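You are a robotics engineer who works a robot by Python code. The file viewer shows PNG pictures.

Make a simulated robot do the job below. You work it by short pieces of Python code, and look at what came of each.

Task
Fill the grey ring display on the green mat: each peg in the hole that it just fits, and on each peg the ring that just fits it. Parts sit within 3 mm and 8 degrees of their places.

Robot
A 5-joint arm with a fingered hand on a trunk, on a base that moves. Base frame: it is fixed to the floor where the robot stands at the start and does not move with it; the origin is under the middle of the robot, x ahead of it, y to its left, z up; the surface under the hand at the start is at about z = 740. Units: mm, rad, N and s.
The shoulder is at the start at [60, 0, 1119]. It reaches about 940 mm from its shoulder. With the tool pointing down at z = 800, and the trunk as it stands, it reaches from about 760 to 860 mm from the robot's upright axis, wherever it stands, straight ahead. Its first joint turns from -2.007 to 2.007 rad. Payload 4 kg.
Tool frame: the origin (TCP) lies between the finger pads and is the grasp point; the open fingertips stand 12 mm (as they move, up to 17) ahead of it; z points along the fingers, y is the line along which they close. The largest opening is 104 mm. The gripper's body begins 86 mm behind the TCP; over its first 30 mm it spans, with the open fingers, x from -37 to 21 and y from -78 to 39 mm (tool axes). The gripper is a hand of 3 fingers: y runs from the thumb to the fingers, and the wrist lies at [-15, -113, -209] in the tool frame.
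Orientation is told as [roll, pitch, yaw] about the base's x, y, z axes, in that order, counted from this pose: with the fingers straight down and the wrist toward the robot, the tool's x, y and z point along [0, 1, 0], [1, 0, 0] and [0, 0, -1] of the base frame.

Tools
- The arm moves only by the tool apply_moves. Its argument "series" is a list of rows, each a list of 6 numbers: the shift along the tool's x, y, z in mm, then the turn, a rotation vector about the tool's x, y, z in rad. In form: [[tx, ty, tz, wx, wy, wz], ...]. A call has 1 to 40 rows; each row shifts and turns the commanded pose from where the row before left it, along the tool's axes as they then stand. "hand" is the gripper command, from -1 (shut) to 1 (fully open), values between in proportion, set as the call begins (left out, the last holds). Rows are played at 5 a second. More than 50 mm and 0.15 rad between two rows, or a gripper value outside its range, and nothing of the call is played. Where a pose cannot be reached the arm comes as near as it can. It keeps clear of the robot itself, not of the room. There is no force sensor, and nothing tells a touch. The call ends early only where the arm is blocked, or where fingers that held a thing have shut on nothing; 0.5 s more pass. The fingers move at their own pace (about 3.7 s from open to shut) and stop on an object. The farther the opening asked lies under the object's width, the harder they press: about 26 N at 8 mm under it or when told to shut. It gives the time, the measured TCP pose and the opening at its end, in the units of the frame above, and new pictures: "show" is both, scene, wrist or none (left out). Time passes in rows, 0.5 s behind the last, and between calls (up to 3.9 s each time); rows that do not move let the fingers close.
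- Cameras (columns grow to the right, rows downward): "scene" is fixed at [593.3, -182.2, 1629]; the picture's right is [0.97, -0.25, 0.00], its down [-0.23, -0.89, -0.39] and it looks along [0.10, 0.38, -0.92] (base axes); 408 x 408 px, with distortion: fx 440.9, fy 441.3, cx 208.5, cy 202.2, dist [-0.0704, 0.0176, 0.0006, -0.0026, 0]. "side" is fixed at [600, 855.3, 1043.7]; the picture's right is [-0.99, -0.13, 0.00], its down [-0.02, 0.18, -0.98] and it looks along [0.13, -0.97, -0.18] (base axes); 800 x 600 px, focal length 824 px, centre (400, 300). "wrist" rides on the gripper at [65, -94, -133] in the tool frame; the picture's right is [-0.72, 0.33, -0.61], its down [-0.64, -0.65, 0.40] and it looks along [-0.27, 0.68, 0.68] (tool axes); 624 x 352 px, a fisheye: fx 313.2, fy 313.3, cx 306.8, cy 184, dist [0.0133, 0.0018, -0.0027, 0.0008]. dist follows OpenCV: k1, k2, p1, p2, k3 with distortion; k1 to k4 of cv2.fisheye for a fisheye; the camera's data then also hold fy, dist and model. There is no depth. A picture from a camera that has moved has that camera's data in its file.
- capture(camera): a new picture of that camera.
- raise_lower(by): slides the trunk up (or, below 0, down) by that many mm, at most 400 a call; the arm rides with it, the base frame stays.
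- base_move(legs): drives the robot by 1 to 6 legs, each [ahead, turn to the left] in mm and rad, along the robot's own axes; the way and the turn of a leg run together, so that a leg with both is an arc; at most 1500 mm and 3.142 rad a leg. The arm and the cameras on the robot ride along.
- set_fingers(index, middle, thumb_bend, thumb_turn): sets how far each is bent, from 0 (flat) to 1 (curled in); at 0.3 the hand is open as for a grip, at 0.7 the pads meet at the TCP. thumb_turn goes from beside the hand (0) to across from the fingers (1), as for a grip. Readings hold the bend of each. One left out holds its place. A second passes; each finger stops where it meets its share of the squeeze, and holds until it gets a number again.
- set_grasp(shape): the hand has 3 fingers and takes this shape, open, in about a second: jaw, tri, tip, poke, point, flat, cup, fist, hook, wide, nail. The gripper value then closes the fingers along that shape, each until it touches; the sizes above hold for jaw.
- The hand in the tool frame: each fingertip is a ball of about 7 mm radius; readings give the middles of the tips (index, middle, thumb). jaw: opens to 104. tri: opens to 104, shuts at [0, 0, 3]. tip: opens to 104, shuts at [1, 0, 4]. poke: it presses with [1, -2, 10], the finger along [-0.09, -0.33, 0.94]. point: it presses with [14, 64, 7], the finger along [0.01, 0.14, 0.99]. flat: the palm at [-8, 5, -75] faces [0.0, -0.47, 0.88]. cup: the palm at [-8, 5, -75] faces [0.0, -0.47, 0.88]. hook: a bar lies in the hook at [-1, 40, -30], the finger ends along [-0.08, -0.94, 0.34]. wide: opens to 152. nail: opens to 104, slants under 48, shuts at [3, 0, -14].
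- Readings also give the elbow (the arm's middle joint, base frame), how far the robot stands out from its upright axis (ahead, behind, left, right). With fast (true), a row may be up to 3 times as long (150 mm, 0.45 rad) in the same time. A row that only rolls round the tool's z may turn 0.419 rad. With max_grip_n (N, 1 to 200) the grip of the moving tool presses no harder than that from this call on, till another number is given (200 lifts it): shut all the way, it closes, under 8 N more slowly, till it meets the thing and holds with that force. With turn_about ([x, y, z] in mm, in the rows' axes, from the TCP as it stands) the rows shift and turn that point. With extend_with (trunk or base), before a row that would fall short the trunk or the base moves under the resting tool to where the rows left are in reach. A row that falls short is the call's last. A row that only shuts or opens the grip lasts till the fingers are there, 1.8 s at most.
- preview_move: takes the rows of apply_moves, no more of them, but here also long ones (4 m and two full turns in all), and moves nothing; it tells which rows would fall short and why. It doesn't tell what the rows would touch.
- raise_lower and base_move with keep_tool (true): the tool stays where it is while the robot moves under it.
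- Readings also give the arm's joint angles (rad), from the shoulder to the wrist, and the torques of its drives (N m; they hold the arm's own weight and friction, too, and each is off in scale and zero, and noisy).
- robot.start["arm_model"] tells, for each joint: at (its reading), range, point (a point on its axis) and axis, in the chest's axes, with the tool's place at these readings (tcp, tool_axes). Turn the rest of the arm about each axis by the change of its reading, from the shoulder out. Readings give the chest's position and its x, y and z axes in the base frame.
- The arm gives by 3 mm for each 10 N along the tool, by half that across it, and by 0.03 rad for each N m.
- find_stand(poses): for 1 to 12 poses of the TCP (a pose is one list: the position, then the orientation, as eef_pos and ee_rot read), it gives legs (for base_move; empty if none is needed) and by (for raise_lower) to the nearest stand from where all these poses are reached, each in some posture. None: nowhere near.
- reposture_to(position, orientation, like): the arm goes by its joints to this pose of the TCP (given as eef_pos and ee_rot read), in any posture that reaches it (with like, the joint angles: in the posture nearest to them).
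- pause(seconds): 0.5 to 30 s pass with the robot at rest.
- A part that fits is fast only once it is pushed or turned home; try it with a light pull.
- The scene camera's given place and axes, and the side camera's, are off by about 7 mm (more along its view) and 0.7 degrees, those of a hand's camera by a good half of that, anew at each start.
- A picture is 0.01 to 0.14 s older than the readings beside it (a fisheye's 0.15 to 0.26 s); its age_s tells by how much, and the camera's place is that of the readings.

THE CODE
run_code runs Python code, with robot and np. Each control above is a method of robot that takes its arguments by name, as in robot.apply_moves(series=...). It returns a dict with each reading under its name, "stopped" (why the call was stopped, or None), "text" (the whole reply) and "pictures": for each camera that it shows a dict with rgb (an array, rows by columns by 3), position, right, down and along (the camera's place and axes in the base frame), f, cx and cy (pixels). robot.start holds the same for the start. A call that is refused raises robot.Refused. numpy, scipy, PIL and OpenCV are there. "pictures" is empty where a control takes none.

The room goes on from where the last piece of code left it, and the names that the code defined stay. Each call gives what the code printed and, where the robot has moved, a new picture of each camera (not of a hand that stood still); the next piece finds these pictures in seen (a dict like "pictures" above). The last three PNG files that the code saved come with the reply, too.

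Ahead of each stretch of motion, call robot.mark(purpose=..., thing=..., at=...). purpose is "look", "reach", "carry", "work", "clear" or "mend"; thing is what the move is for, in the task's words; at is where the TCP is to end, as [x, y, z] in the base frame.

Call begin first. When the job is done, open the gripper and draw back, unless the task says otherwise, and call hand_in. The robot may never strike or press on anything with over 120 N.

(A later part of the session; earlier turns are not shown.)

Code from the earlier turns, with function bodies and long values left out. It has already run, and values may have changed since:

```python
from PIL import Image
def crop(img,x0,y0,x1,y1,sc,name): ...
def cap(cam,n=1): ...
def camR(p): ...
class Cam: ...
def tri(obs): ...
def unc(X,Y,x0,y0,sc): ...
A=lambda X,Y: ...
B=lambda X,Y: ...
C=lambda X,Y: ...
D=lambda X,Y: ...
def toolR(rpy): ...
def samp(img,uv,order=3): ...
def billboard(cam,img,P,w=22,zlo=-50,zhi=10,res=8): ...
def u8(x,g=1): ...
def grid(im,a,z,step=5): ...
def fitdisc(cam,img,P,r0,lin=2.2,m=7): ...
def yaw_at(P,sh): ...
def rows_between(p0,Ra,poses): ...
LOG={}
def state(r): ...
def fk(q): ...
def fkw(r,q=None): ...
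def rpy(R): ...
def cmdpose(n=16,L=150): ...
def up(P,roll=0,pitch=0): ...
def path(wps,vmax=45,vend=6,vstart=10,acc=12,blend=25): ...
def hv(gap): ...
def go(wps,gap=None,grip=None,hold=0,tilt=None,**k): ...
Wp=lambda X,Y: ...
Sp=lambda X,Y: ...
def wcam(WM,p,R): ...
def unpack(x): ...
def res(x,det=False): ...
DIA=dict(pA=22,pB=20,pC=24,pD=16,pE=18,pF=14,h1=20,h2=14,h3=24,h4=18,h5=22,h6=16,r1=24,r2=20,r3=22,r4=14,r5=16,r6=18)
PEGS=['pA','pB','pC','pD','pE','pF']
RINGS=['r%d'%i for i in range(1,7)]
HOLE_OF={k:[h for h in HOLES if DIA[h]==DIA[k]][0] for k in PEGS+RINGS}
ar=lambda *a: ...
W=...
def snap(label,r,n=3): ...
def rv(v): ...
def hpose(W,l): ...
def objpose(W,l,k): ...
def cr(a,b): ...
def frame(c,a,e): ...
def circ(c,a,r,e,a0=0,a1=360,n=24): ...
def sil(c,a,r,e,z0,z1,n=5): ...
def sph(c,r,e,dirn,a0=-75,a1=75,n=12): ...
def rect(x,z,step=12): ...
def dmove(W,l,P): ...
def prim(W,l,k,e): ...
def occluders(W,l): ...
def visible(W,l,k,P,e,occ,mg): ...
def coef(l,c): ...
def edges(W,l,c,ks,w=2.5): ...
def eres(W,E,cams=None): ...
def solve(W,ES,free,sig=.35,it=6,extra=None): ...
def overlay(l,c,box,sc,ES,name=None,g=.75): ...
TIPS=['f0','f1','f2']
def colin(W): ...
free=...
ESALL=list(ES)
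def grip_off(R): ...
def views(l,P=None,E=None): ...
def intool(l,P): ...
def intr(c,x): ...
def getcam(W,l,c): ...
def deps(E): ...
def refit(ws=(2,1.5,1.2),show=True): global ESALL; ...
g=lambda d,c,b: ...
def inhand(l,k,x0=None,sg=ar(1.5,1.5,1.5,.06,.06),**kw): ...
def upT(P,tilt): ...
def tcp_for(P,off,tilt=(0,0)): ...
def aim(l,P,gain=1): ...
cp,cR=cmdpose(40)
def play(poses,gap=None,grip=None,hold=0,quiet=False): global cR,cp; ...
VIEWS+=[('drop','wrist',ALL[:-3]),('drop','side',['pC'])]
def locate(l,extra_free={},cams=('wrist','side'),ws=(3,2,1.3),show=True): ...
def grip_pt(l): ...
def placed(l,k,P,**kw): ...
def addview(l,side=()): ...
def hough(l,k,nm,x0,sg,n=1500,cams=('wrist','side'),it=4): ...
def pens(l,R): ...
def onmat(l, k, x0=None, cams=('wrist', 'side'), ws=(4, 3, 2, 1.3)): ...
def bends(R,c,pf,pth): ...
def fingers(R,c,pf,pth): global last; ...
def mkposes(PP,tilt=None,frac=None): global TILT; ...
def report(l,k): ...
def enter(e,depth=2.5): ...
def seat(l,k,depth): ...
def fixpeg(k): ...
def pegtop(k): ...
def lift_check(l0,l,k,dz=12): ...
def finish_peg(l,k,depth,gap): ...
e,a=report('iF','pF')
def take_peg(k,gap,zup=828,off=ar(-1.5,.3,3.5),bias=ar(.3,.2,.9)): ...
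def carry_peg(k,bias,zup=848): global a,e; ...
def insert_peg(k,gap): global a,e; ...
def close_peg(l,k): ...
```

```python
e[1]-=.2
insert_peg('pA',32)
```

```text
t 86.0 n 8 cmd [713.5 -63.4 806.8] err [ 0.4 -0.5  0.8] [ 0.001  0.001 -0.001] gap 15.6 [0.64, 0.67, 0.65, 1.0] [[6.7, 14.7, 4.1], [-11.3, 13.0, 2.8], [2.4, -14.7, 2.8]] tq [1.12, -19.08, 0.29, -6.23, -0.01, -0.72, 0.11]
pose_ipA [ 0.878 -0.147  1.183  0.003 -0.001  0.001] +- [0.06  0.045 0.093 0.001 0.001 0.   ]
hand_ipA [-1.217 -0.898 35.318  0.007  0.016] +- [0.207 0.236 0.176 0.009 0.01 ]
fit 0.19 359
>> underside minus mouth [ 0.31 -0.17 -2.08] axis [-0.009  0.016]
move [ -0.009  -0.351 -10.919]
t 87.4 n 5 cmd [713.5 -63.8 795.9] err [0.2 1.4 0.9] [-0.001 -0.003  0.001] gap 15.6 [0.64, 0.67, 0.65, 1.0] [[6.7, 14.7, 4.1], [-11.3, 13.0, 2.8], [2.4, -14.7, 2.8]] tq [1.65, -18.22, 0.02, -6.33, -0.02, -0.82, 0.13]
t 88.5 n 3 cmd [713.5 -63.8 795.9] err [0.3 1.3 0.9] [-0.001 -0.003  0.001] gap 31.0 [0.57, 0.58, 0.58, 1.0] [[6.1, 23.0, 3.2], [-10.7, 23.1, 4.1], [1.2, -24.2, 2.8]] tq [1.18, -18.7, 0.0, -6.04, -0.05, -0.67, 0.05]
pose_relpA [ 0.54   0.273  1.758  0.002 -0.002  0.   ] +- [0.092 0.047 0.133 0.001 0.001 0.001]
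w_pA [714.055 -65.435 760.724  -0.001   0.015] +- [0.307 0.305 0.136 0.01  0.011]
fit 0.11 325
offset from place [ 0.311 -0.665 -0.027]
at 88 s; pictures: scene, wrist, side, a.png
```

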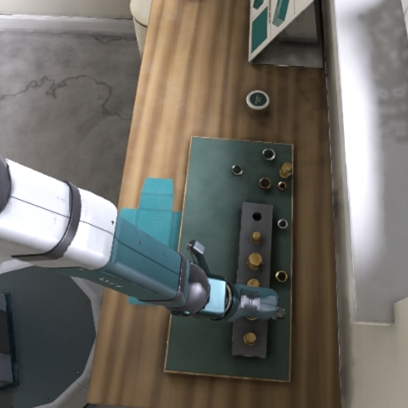

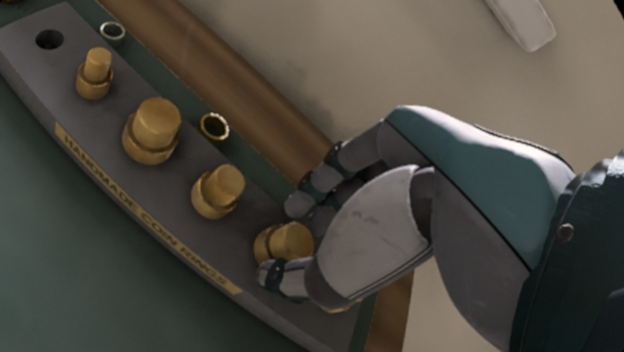

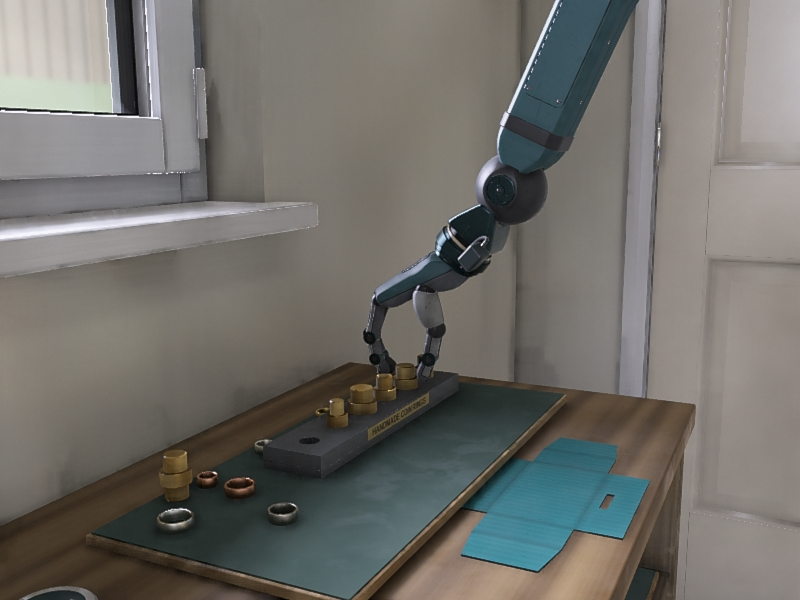

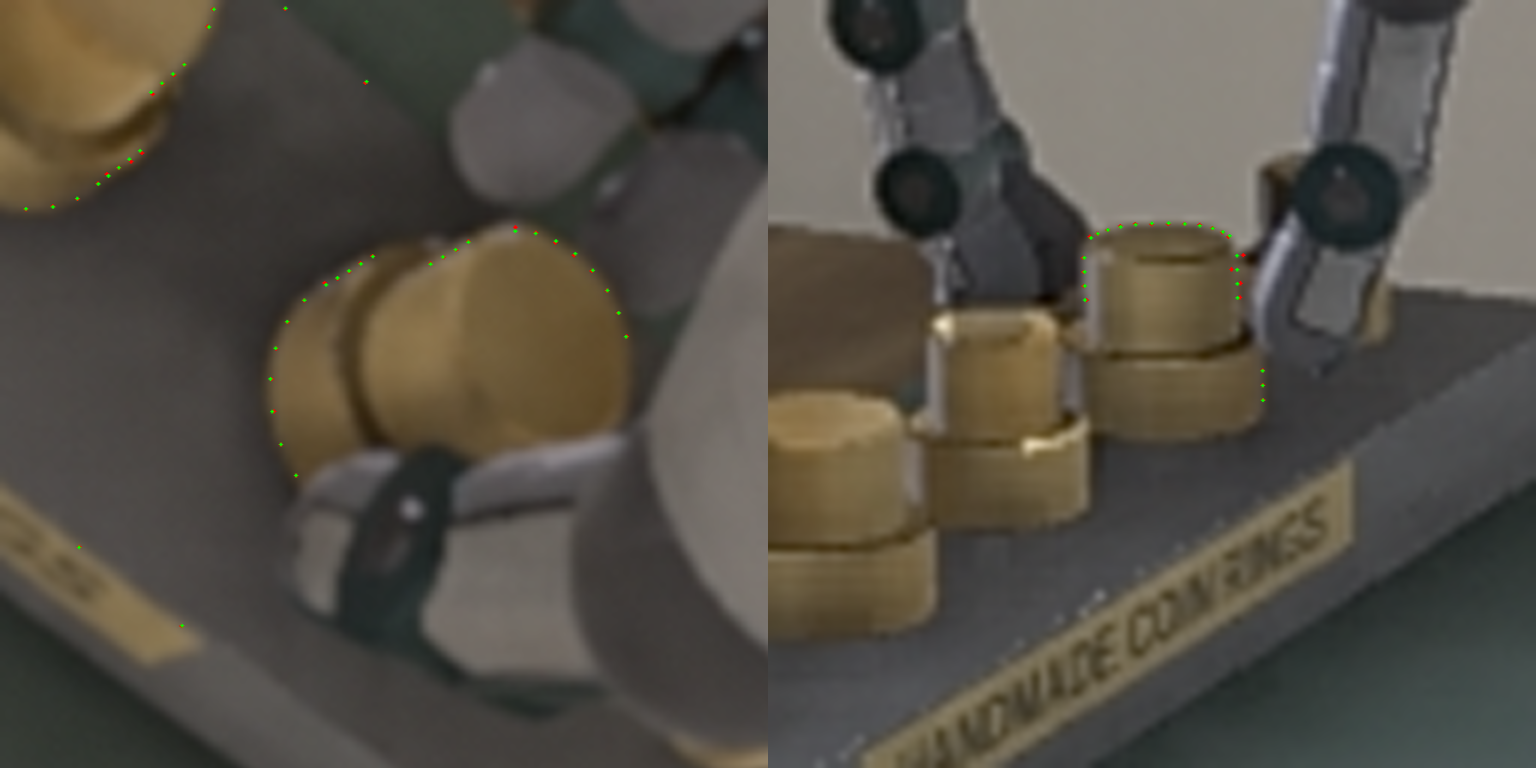

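```python
addview('relpA',['pA']); fixpeg('pA')
refit(ws=(1.3,),show=False)
take_peg('pB',32,off=ar(-1.4,.3,3.5),bias=ar(.8,.3,.9))
if 'gpB' in LOG and abs(W['hand_gpB'][0]+1.5)<1.5 and np.abs(W['hand_gpB'][3:]).max()<.06: carry_peg('pB',ar(.5,.3,.9),zup=830)
```

```text
0.18862332756364414 7938
t 92.6 n 20 cmd [876.  214.1 788.6] err [ 1.6  1.  -0.2] [-0.002  0.006  0.002] gap 31.3 [0.57, 0.58, 0.58, 1.0] [[6.1, 23.0, 3.2], [-10.7, 23.1, 4.1], [-0.3, -23.9, 3.3]] tq [1.25, -23.68, -0.16, -7.52, -0.06, -0.67, 0.14]
pose_atpB [ 1.233  0.829  1.852 -0.001  0.     0.004] +- [0.118 0.08  0.183 0.002 0.003 0.001]
fit 0.18 131
[-1.866 -0.199  4.455] [-1.4  0.3  3.5]
t 93.9 want y [ 12.7  11.6 -14.4] got [[5.5, 13.9, 4.1], [-10.4, 12.6, 3.4], [1.2, -14.4, 2.6]] [0.65, 0.67, 0.65, 1.0] 14.3 None tq [0.88, -22.11, 0.3, -8.33, -0.12, -0.6, 0.15]
pose_gpB [ 1.281  0.838  1.83  -0.002 -0.001  0.005] +- [0.119 0.1   0.203 0.002 0.003 0.001]
hand_gpB [-1.229 -0.547 36.708 -0.013  0.007] +- [0.135 0.145 0.229 0.006 0.007]
fit 0.25 202
height 32.6 pen 0.9 angle 63
height 33.5 pen 1.2 angle 124
height 34.0 pen 3.8 angle -79
[-1.821 -0.192 37.755  0.     0.   ]
t 95.2 n 6 cmd [876.  214.1 800.6] err [-0.4 -1.3  0.1] [-0.003  0.006  0.002] gap 14.0 [0.64, 0.66, 0.65, 1.0] [[5.5, 13.9, 4.1], [-10.6, 12.9, 2.6], [1.2, -14.4, 2.6]] tq [1.21, -23.47, 0.23, -8.58, 0.0, -0.73, 0.07]
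pose_lpB [ 0.456  0.081  2.111 -0.001  0.001  0.004] +- [0.141 0.121 0.197 0.002 0.003 0.001]
hand_lpB [-1.782  0.44  37.353  0.005  0.01 ] +- [0.131 0.137 0.226 0.005 0.006]
fit 0.19 209
change [-0.553  0.987  0.645  0.017  0.004] 81 0.19442369151724176
t 98.1 n 14 cmd [781.2 124.4 813.8] err [ 0.6 -0.1  0.4] [-0.002  0.001  0.001] gap 14.0 [0.64, 0.66, 0.65, 1.0] [[5.5, 13.9, 4.1], [-10.6, 12.9, 2.6], [1.2, -14.4, 2.6]] tq [1.22, -19.94, -0.36, -6.47, -0.06, -0.65, 0.09]
pose_hpB [0.406 0.393 1.558 0.001 0.002 0.001] +- [0.071 0.095 0.089 0.001 0.001 0.001]
hand_hpB [-1.578  0.188 36.65   0.01   0.001] +- [0.113 0.109 0.122 0.005 0.006]
fit 0.2 357
>> underside minus mouth [-0.42  0.32  3.96] axis [-0.005  0.006]
at 98 s; pictures: scene, wrist, side, a.png
```

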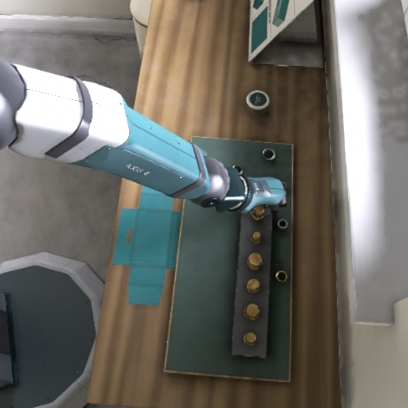

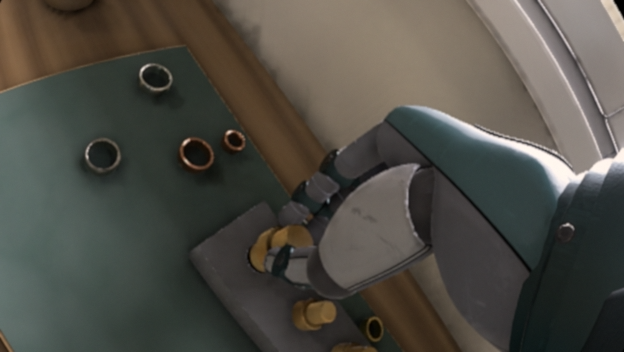

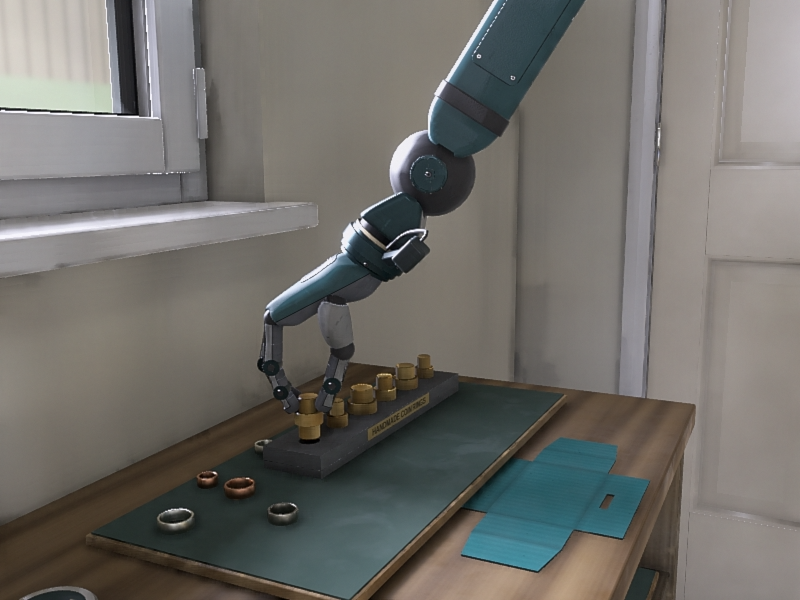

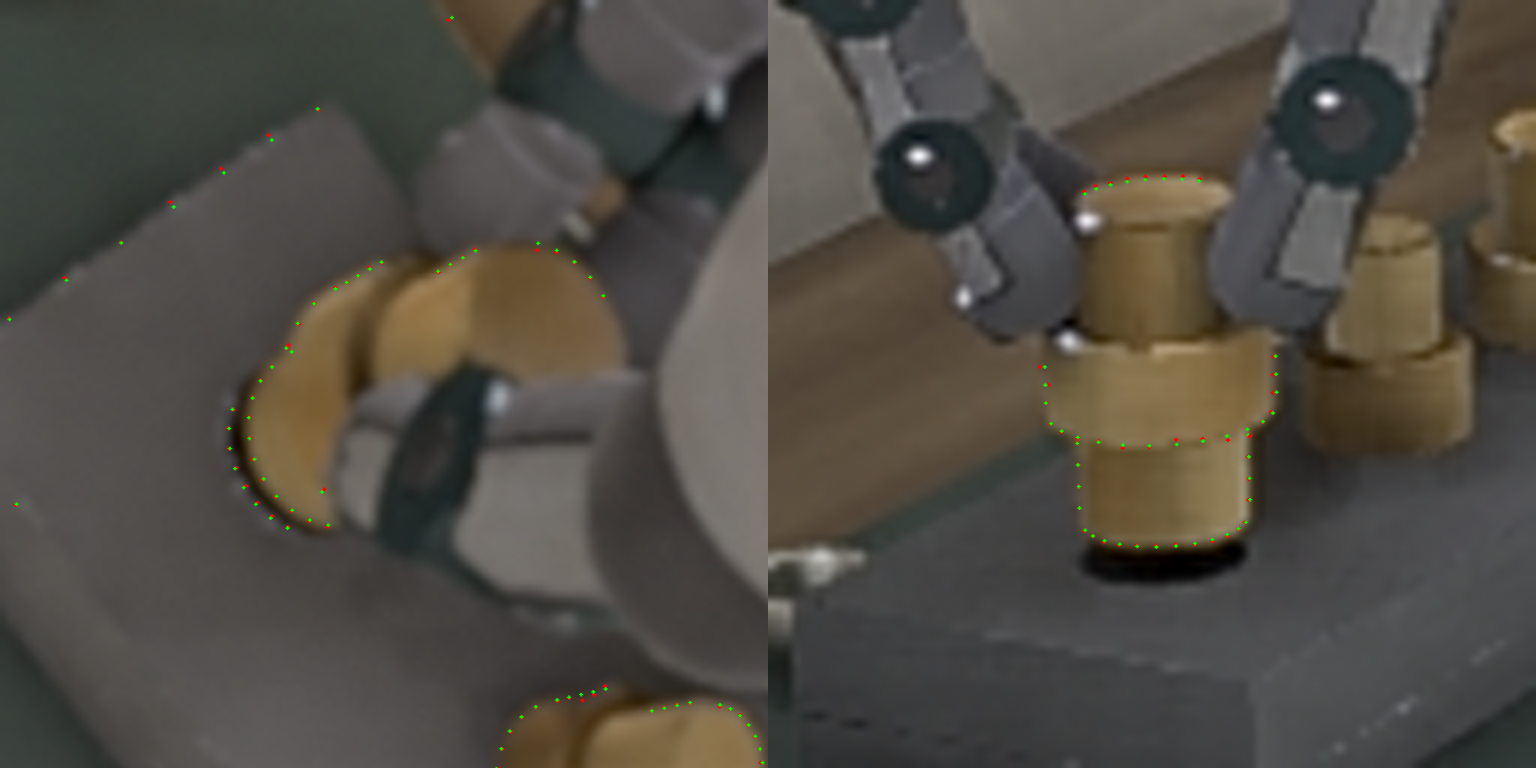

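```python
e[:2]*=.7
insert_peg('pB',34)
```

```text
t 100.0 n 9 cmd [781.5 124.1 807.3] err [ 0.7 -0.   0.2] [-0.002  0.001  0.001] gap 14.0 [0.64, 0.66, 0.65, 1.0] [[5.5, 13.9, 4.1], [-11.7, 12.8, 4.0], [1.2, -14.4, 2.6]] tq [0.94, -19.86, 0.07, -6.88, -0.06, -0.71, 0.16]
pose_ipB [ 0.981  0.407  0.702 -0.     0.002  0.001] +- [0.065 0.093 0.085 0.001 0.001 0.001]
hand_ipB [-1.901  0.624 36.34   0.025 -0.021] +- [0.203 0.178 0.141 0.008 0.008]
fit 0.2 327
>> underside minus mouth [ 0.89 -0.26 -3.04] axis [-0.027  0.022]
at 100 s; pictures: scene, wrist, side, a.png
```

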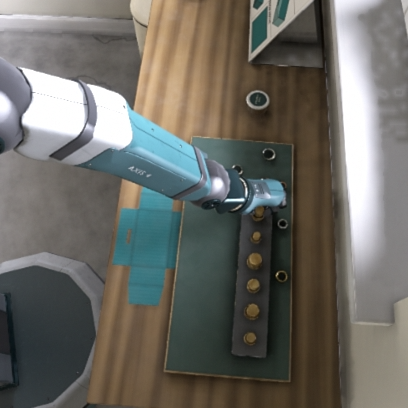

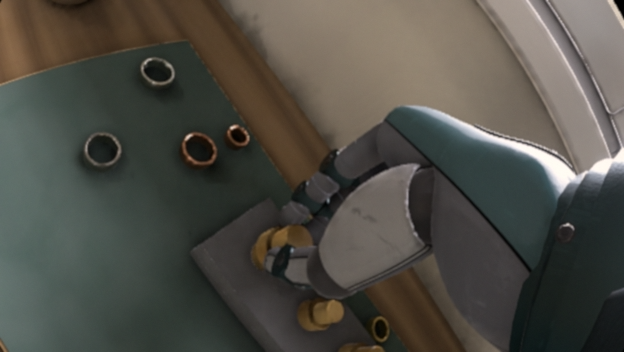

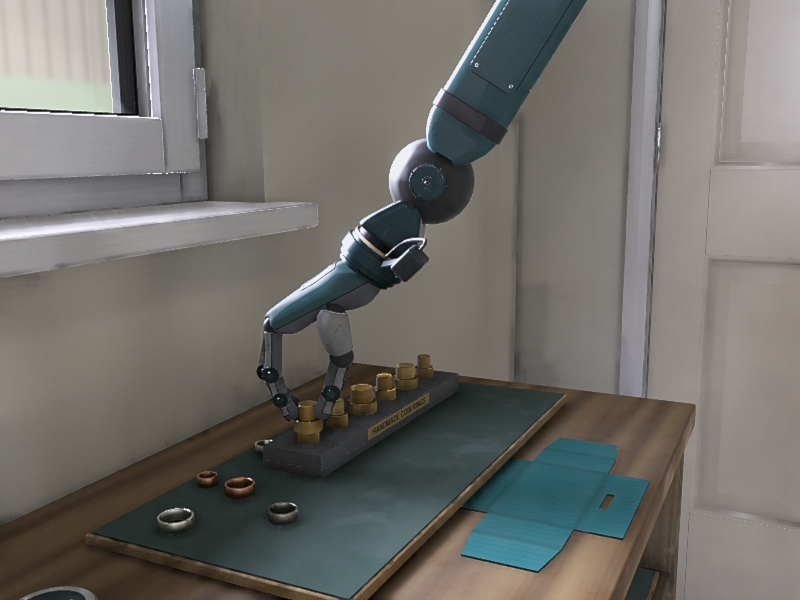

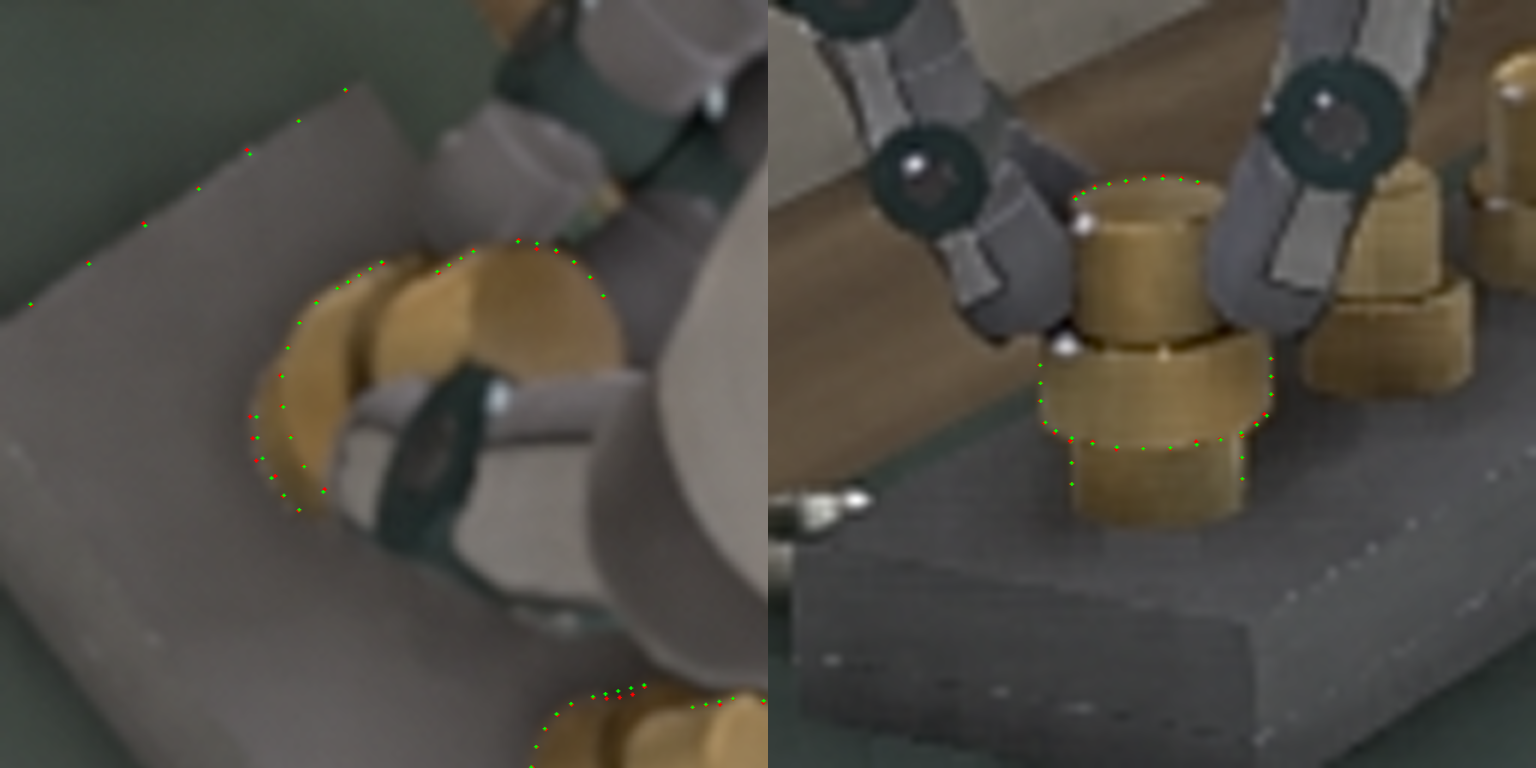

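```python
finish_peg('ipB','pB',13,34)
addview('relpB',['pB','pA','pC','pD','pE','pF']); fixpeg('pB'); addview('atpB')
VIEWS.append(('relpB','side',RINGS)); VIEWS.append(('relpA','side',RINGS))
refit(ws=(1.3,),show=False)
for k in PEGS: print(k,W['w_'+k][:3]-np.r_[W[HOLE_OF[k]],W['zd']])
print({k:W[k] for k in RINGS+['hr','ring','zm','disp','mat']})
ims=[]
for k in RINGS:
    im,a_,z_=billboard(getcam(W,'relpB','side'),LOG['relpB']['side']['avg'],np.r_[W[k],W['zm']],res=10,zlo=-10,zhi=20); ims.append(grid(u8(im,.7),a_,z_))
Image.fromarray(np.vstack([np.hstack(ims[:3]),np.hstack(ims[3:])])).save('b.png')
def topview(l,c,P,w=20,res=10):
    a=np.arange(-w,w,1/res); Q=P+a[None,:,None]*ar(1,0,0)-a[:,None,None]*ar(0,1,0); return grid(u8(samp(LOG[l][c]['avg'],getcam(W,l,c).proj(Q)),.7),a,-a)
ims=[topview(l,'wrist',np.r_[W[k],W['zm']+8.5]) for k,l in zip(RINGS,['atpD']*4+['hC','atE'])]
Image.fromarray(np.vstack([np.hstack(ims[:3]),np.hstack(ims[3:])])).save('c.png')
```

```text
move [ 0.002 -0.478 -9.955]
t 101.1 n 4 cmd [781.5 123.7 797.4] err [ 1.5 -1.2  0.9] [ 0.001  0.003 -0.   ] gap 14.0 [0.64, 0.66, 0.65, 1.0] [[5.5, 13.9, 4.1], [-11.7, 12.8, 4.0], [1.2, -14.4, 2.6]] tq [0.87, -20.32, -0.23, -6.33, -0.13, -0.79, 0.11]
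t 102.7 n 3 cmd [781.5 123.7 797.4] err [ 1.7 -1.3  1.3] [ 0.     0.002 -0.   ] gap 32.2 [0.56, 0.57, 0.58, 1.0] [[5.8, 24.2, 3.8], [-11.3, 23.9, 3.8], [0.0, -25.0, 2.1]] tq [0.86, -19.55, 0.39, -6.56, -0.03, -0.7, 0.08]
pose_relpB [0.95  0.362 1.25  0.    0.001 0.001] +- [0.06  0.09  0.089 0.001 0.001 0.001]
w_pB [782.788 122.778 760.789  -0.005   0.006] +- [0.237 0.213 0.1   0.009 0.008]
fit 0.19 311
offset from place [ 0.364 -0.234  0.036]
0.18604969363982704 8860
pA [  0.202  -0.239 -13.532]
pB [  0.229  -0.093 -13.594]
pC [ -0.028   0.068 -13.491]
pD [  0.511   0.058 -13.647]
pE [  0.323   0.033 -13.508]
pF [ -0.221   0.288 -13.524]
{'r1': array([856.096, 267.642]), 'r2': array([775.002, 246.208]), 'r3': array([826.148, 199.228]), 'r4': array([860.876, 183.768]), 'r5': array([833.655,  98.234]), 'r6': array([795.875,  -9.05 ]), 'hr': array([8.366]), 'ring': array([0.571, 1.734]), 'zm': array([752.666]), 'disp': array([738.963,   5.638,   1.219, 155.209,  32.35 ]), 'mat': array([723.129,  78.87 ,   1.232, 257.768, 118.184])}
at 103 s; pictures: scene, wrist, side, a.png, b.png, c.png
```

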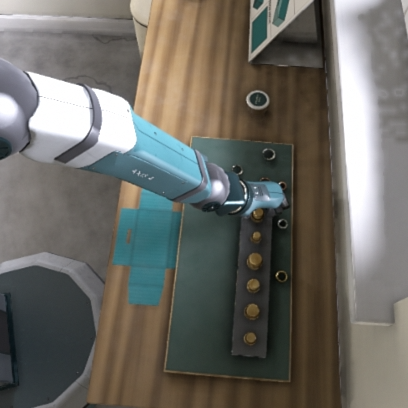

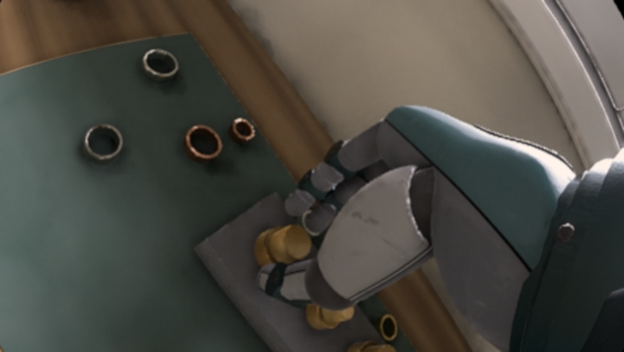

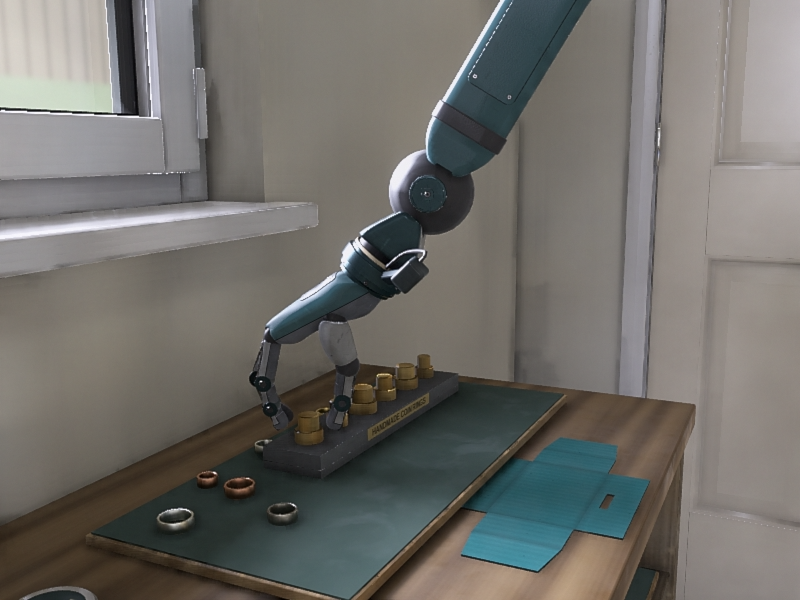

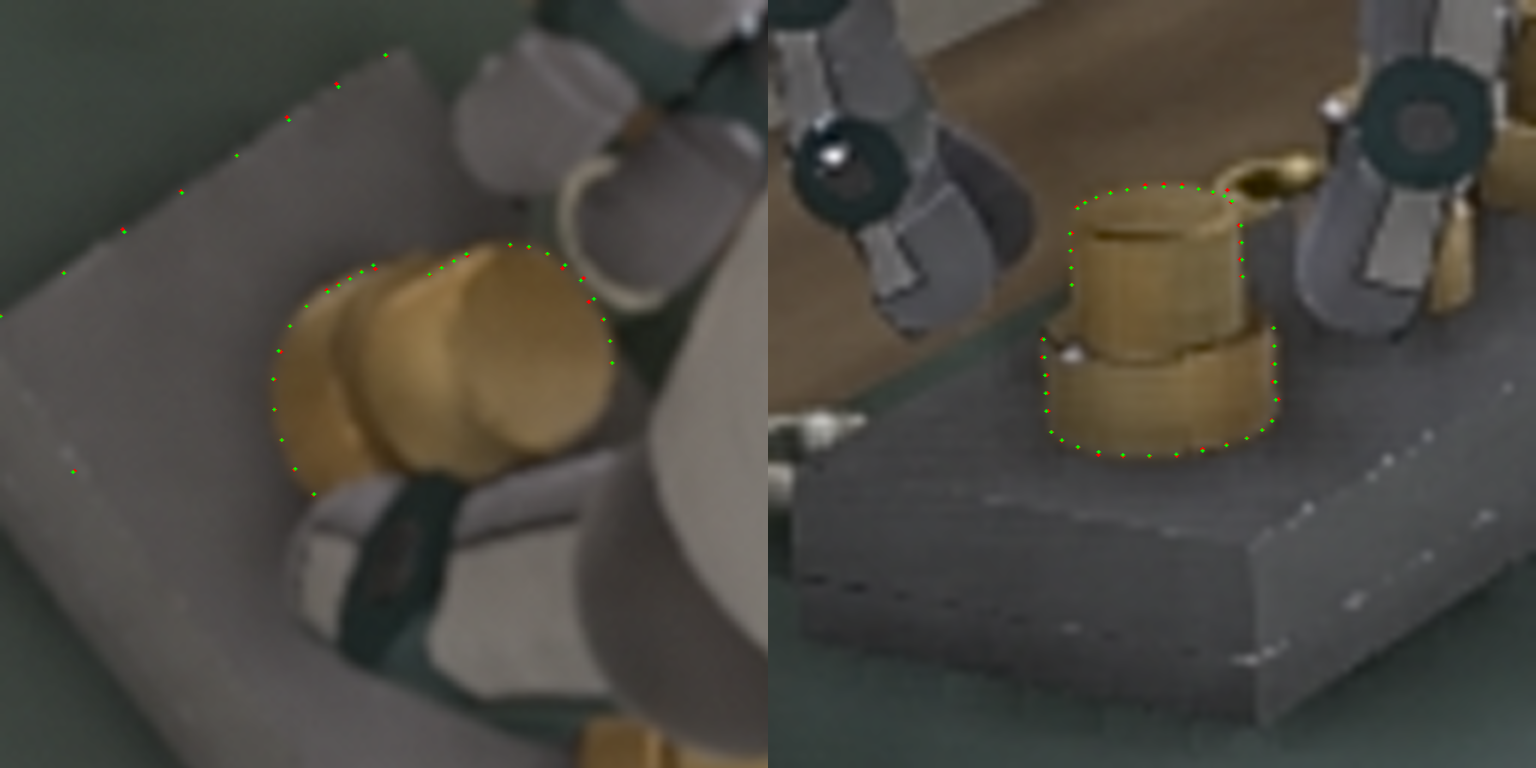

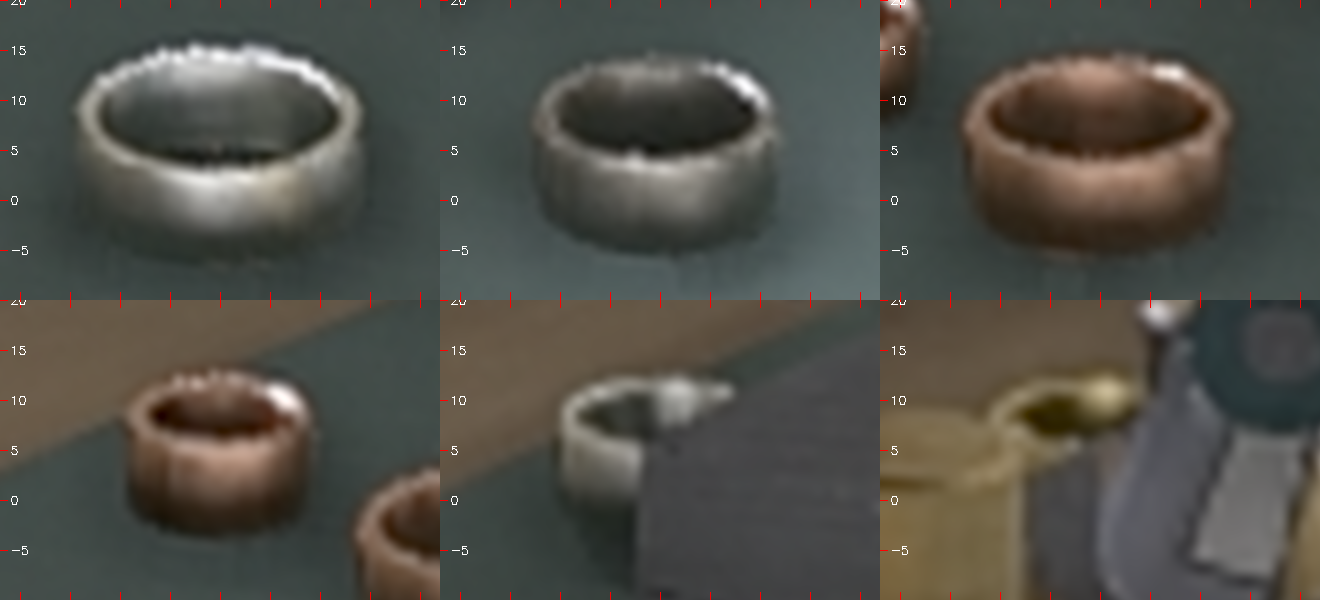

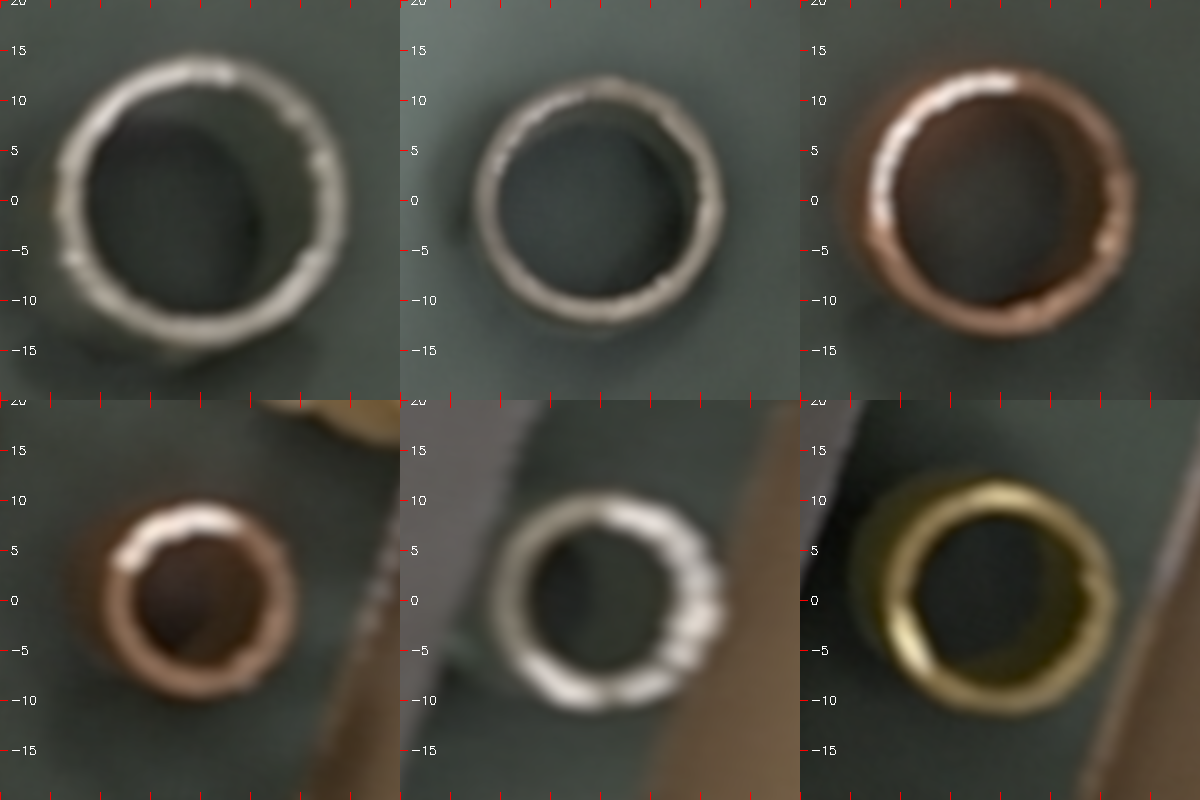

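```python
prim0=prim
W['ring']=ar(1.15,2.15); free['ring']=(ar(1.15,2.15),ar(.1,.02))
def prim(W,l,k,e):
    if k in RINGS:
        c,a=objpose(W,l,k); r=DIA[k]/2; h=W['hr'][0]
        L=[circ(c+a*h,a,r+W['ring'][0],e,n=32),sil(c,a,r+W['ring'][1],e,2.5,6,3)]
        if LOG[l]['where'][k].startswith('hand'): L.append(circ(c+a*.5,a,r+1.85,e,-75,75,12))
        return np.vstack([q[0] for q in L]),np.vstack([q[1] for q in L])
    return prim0(W,l,k,e)
def reach_ring(k,gap,off=ar(-1.4,.3,11.4),bias=ar(.8,.3,1.1),zup=826,zin=None,tilt=(0,0)):
    T=tcp_for([*W[k],W['zm'][0]],off,tilt)-bias
    robot.mark(purpose='reach',thing='%d mm ring'%DIA[k],at=[float(v) for v in T.round()])
    r=go([[cp[0],cp[1],zup],[T[0],T[1],zup if zin is None else zin],T],vmax=30,vstart=6,vend=3,acc=5,blend=14,hold=3,tilt=list(tilt),gap=gap,grip=8)
    l='at'+k; snap(l,r); locate(l); c=intool(l,[*W[k],W['zm'][0]]); print(c,off); views(l,hpose(W,l)[0]-[0,0,5]); return c
c=reach_ring('r2',34,zin=812)
```

```text
t 105.6 n 14 cmd [773.6 247.2 763. ] err [0.6 1.7 1.6] [-0.002  0.002  0.003] gap 32.8 [0.56, 0.57, 0.58, 1.0] [[5.8, 24.2, 3.8], [-11.3, 23.9, 3.8], [0.0, -25.0, 2.1]] tq [0.51, -17.05, 0.4, -5.01, -0.11, -0.22, 0.03]
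pose_atr2 [ 1.21   1.377  1.505 -0.002  0.003  0.005] +- [0.173 0.129 0.233 0.002 0.002 0.001]
fit 0.4 91
[-2.357 -0.282 11.81 ] [-1.4  0.3 11.4]
at 106 s; pictures: scene, wrist, side, a.png
```

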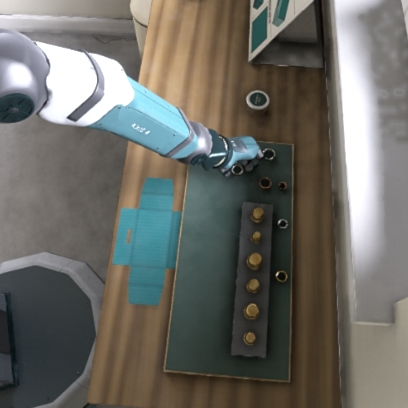

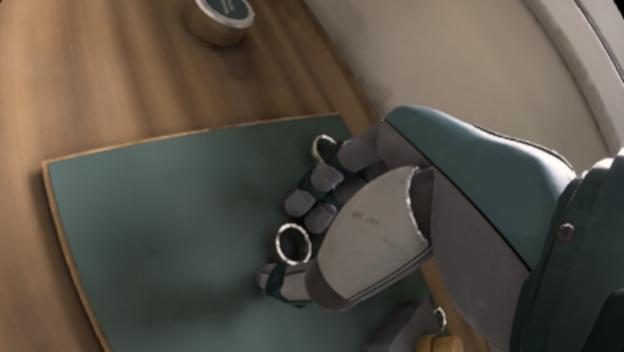

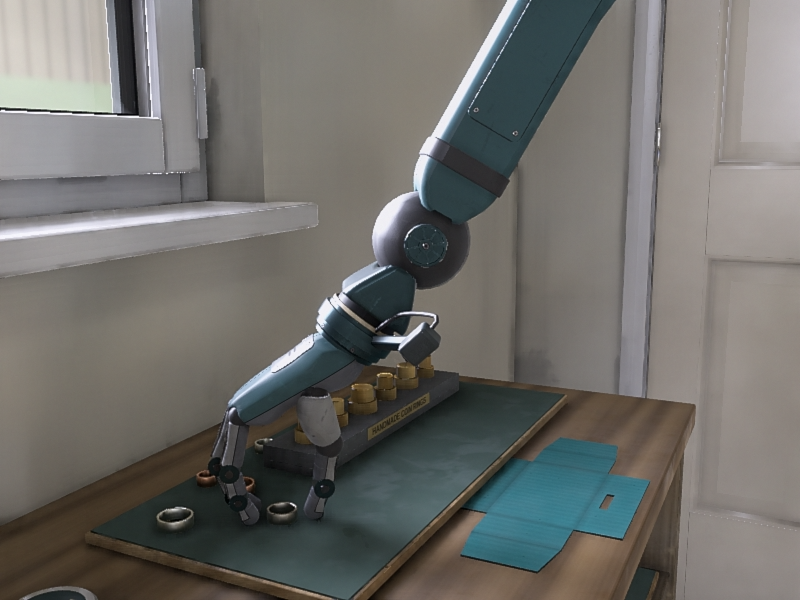

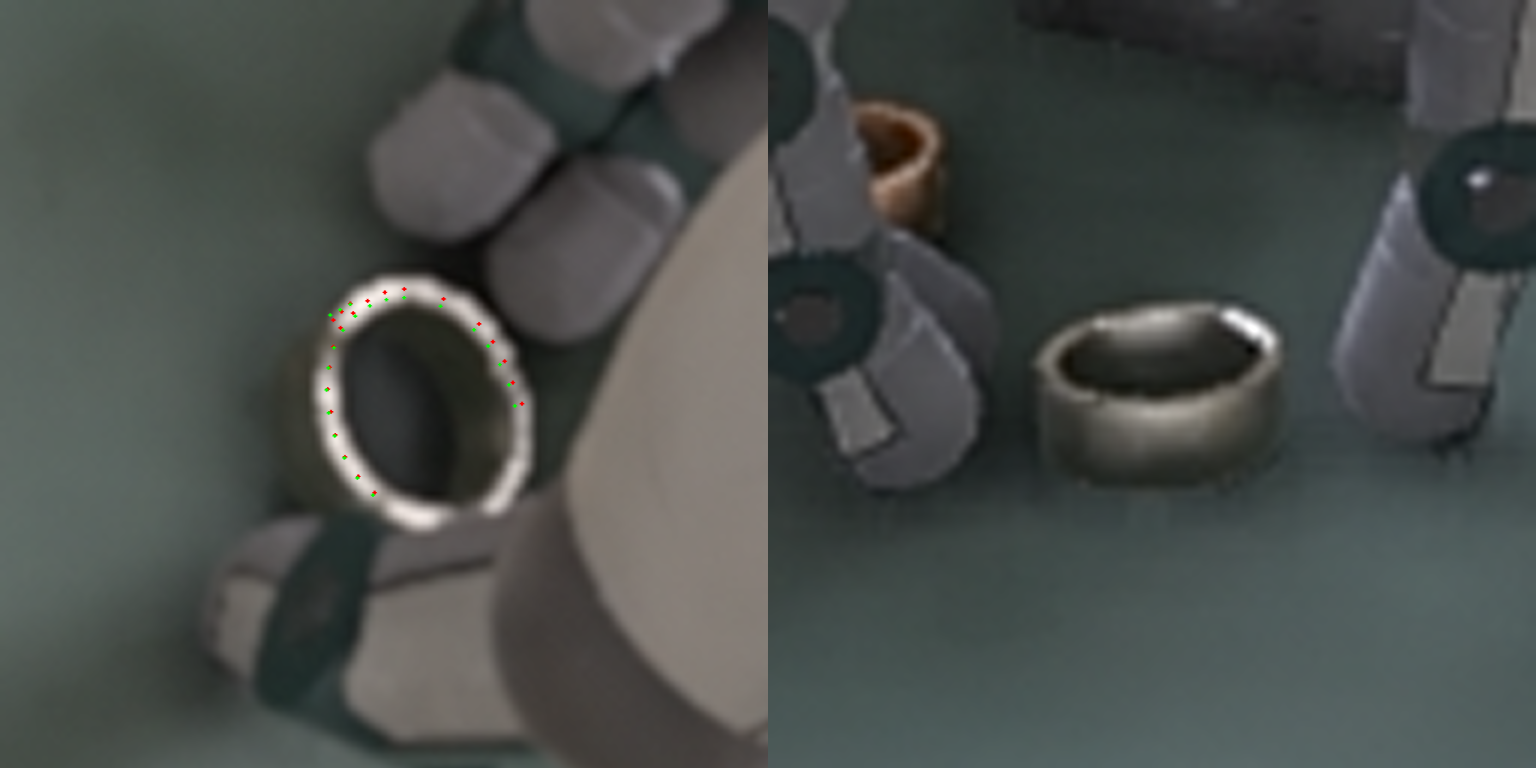

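```python
visible0=visible
def visible(W,l,k,P,e,occ,mg):
    ok=visible0(W,l,k,P,e,occ,mg)
    if k in RINGS and e[1]<800: ok[32:]=False
    return ok
addview('atr2'); free['pose_atr2']=(np.r_[.8,.3,2,0,0,0],ar(1,1,1.5,.003,.003,.003)); free['hr']=(ar(8.9),.1)
refit(ws=(2,1.3),show=False); print(W['hr'],W['ring'],W['r2'],W['pose_atr2'],W['zm'])
print(intool('atr2',[*W['r2'],W['zm'][0]]))
E=ESALL+edges(W,'atr2','side',TIPS,2)+edges(W,'atr2','wrist',TIPS,2)
views('atr2',hpose(W,'atr2')[0]-[0,0,5],E); overlay('atr2','wrist',(0,50,500,352),3,E,'b.png');
```

```text
0.1863139349557795 8573
[8.516] [1.161 2.13 ] [774.999 246.212] [ 1.282  0.957  1.124 -0.003  0.004  0.006] [752.605]
[-1.919 -0.265 11.49 ]
at 106 s; pictures: a.png, b.png
```

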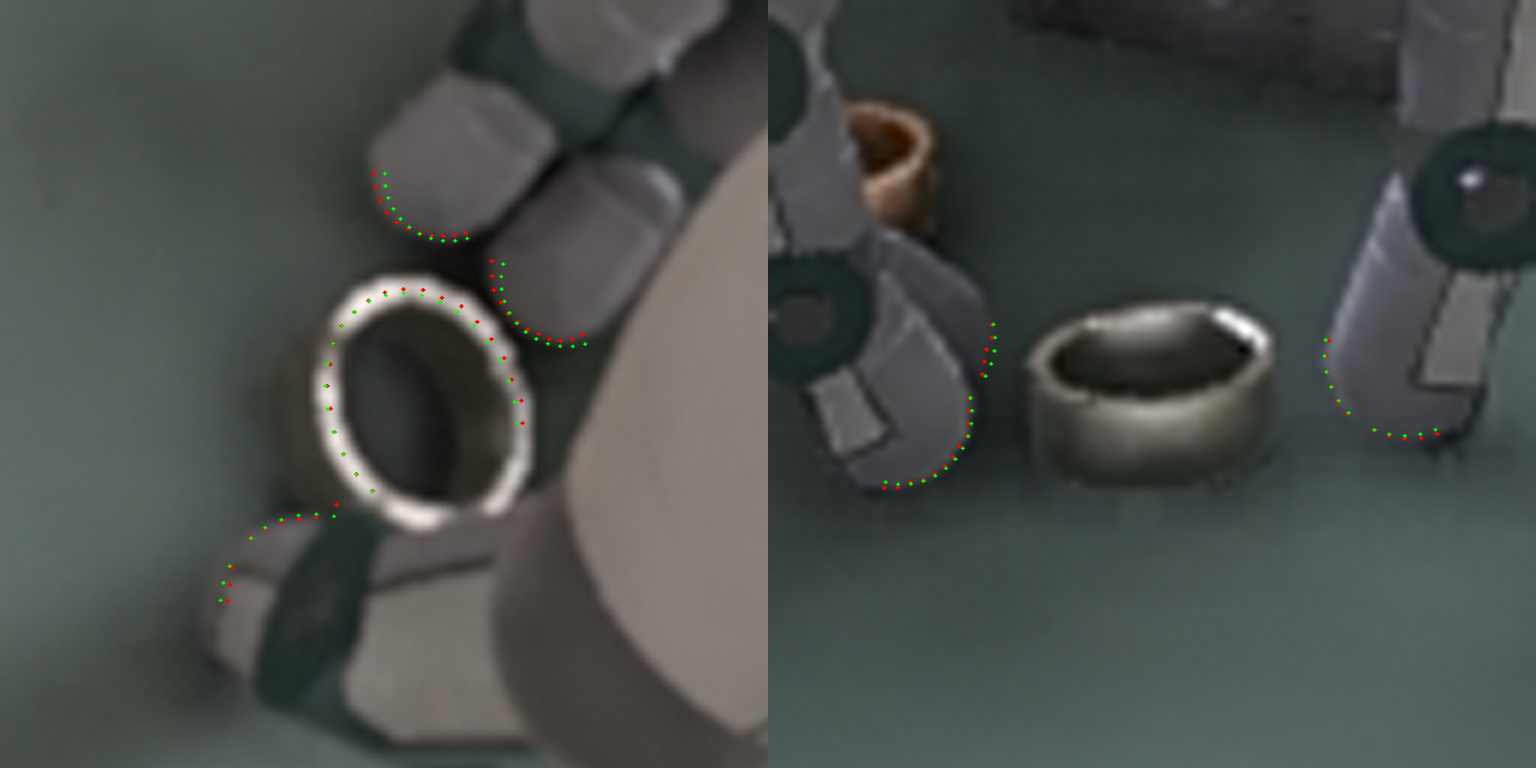

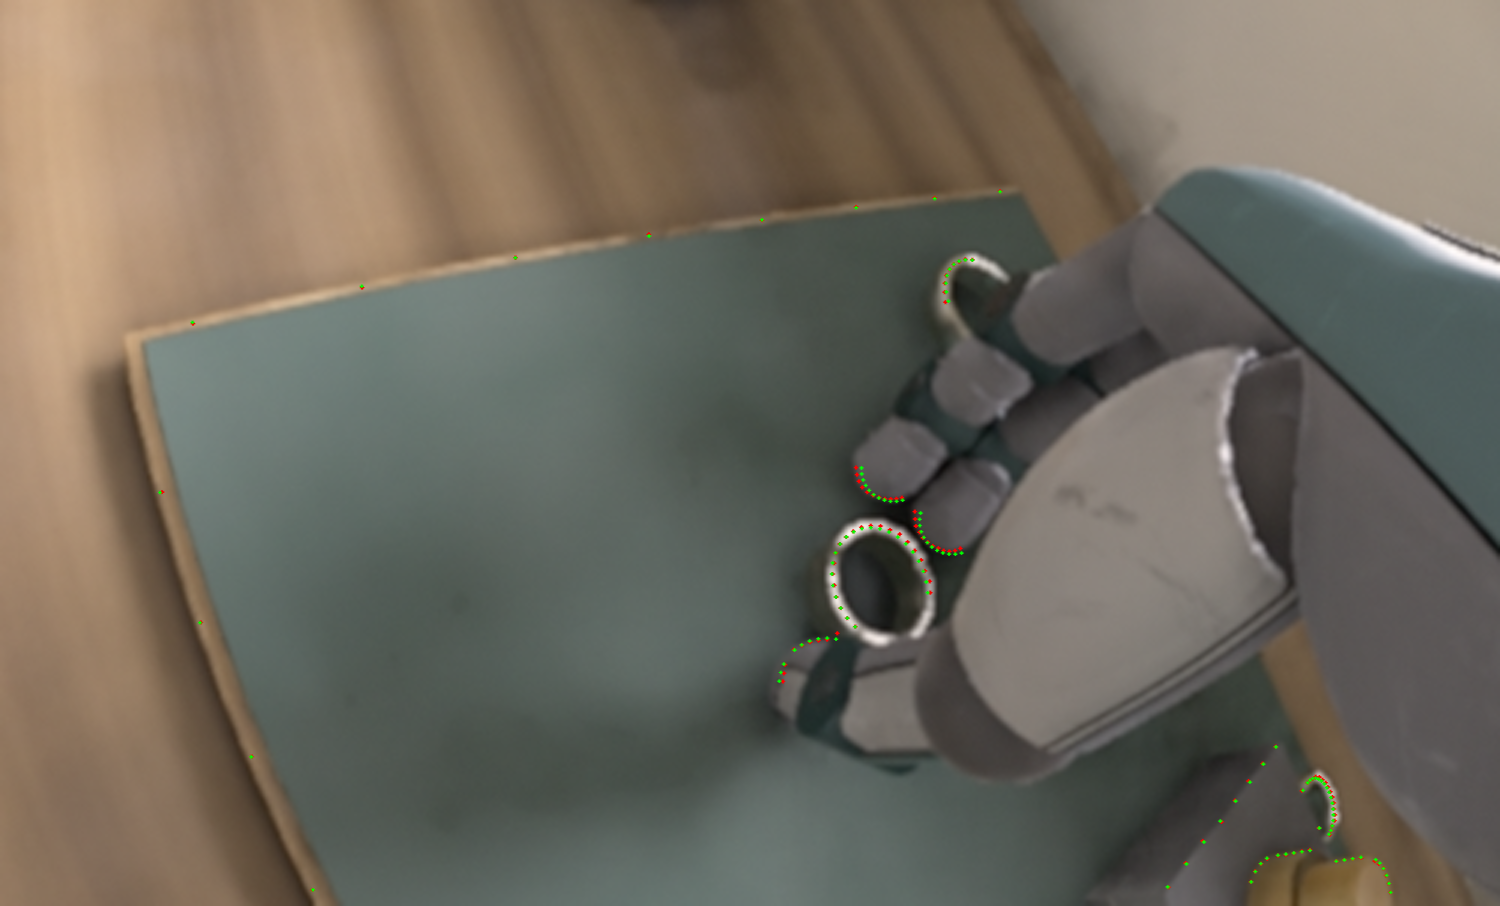

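```python
def close_ring(l,k,dz=0,pf=2.2,pth=2.8):
    R_=DIA[k]/2+2.15; x0=np.r_[intool(l,[*W[k],W['zm'][0]]),0,0]
    if dz: go([cp+[0,0,dz]])
    r=fingers(R_,x0[:2]+[.1,.7],pf,pth); l='g'+k
    snap(l,r); inhand(l,k,x0,sg=ar(1.5,1.5,1,.06,.06)); views(l,hpose(W,l)[0]-[0,0,5]); pens(l,R_); print(x0)
close_ring('atr2','r2',.9)
```

```text
t 106.1 n 1 cmd [773.6 247.2 763.9] err [0.4 1.2 0.7] [-0.002  0.002  0.001] gap 36.0 [0.58, 0.57, 0.55, 1.0] [[6.1, 22.4, 3.5], [-11.3, 23.9, 3.8], [0.3, -25.1, 2.2]] tq [1.81, -18.63, 0.35, -5.55, -0.06, -0.49, 0.02]
t 107.2 want y [ 15.2  14.4 -17. ] got [[5.6, 16.9, 4.1], [-11.8, 19.8, 5.5], [0.6, -21.6, 3.0]] [0.62, 0.59, 0.6, 1.0] 24.3 None tq [1.82, -17.47, 0.42, -4.37, -0.03, 0.13, 0.05]
pose_gr2 [ 1.062  1.674  1.681 -0.007 -0.001  0.005] +- [0.218 0.274 0.257 0.002 0.002 0.002]
hand_gr2 [-2.299  0.203 11.899 -0.001 -0.023] +- [0.263 0.294 0.297 0.014 0.02 ]
fit 0.25 108
height 7.4 pen 0.3 angle 65
height 6.0 pen -3.0 angle 116
height 9.4 pen -1.4 angle -82
[-1.919 -0.265 11.49   0.     0.   ]
at 107 s; pictures: scene, wrist, side, a.png
```

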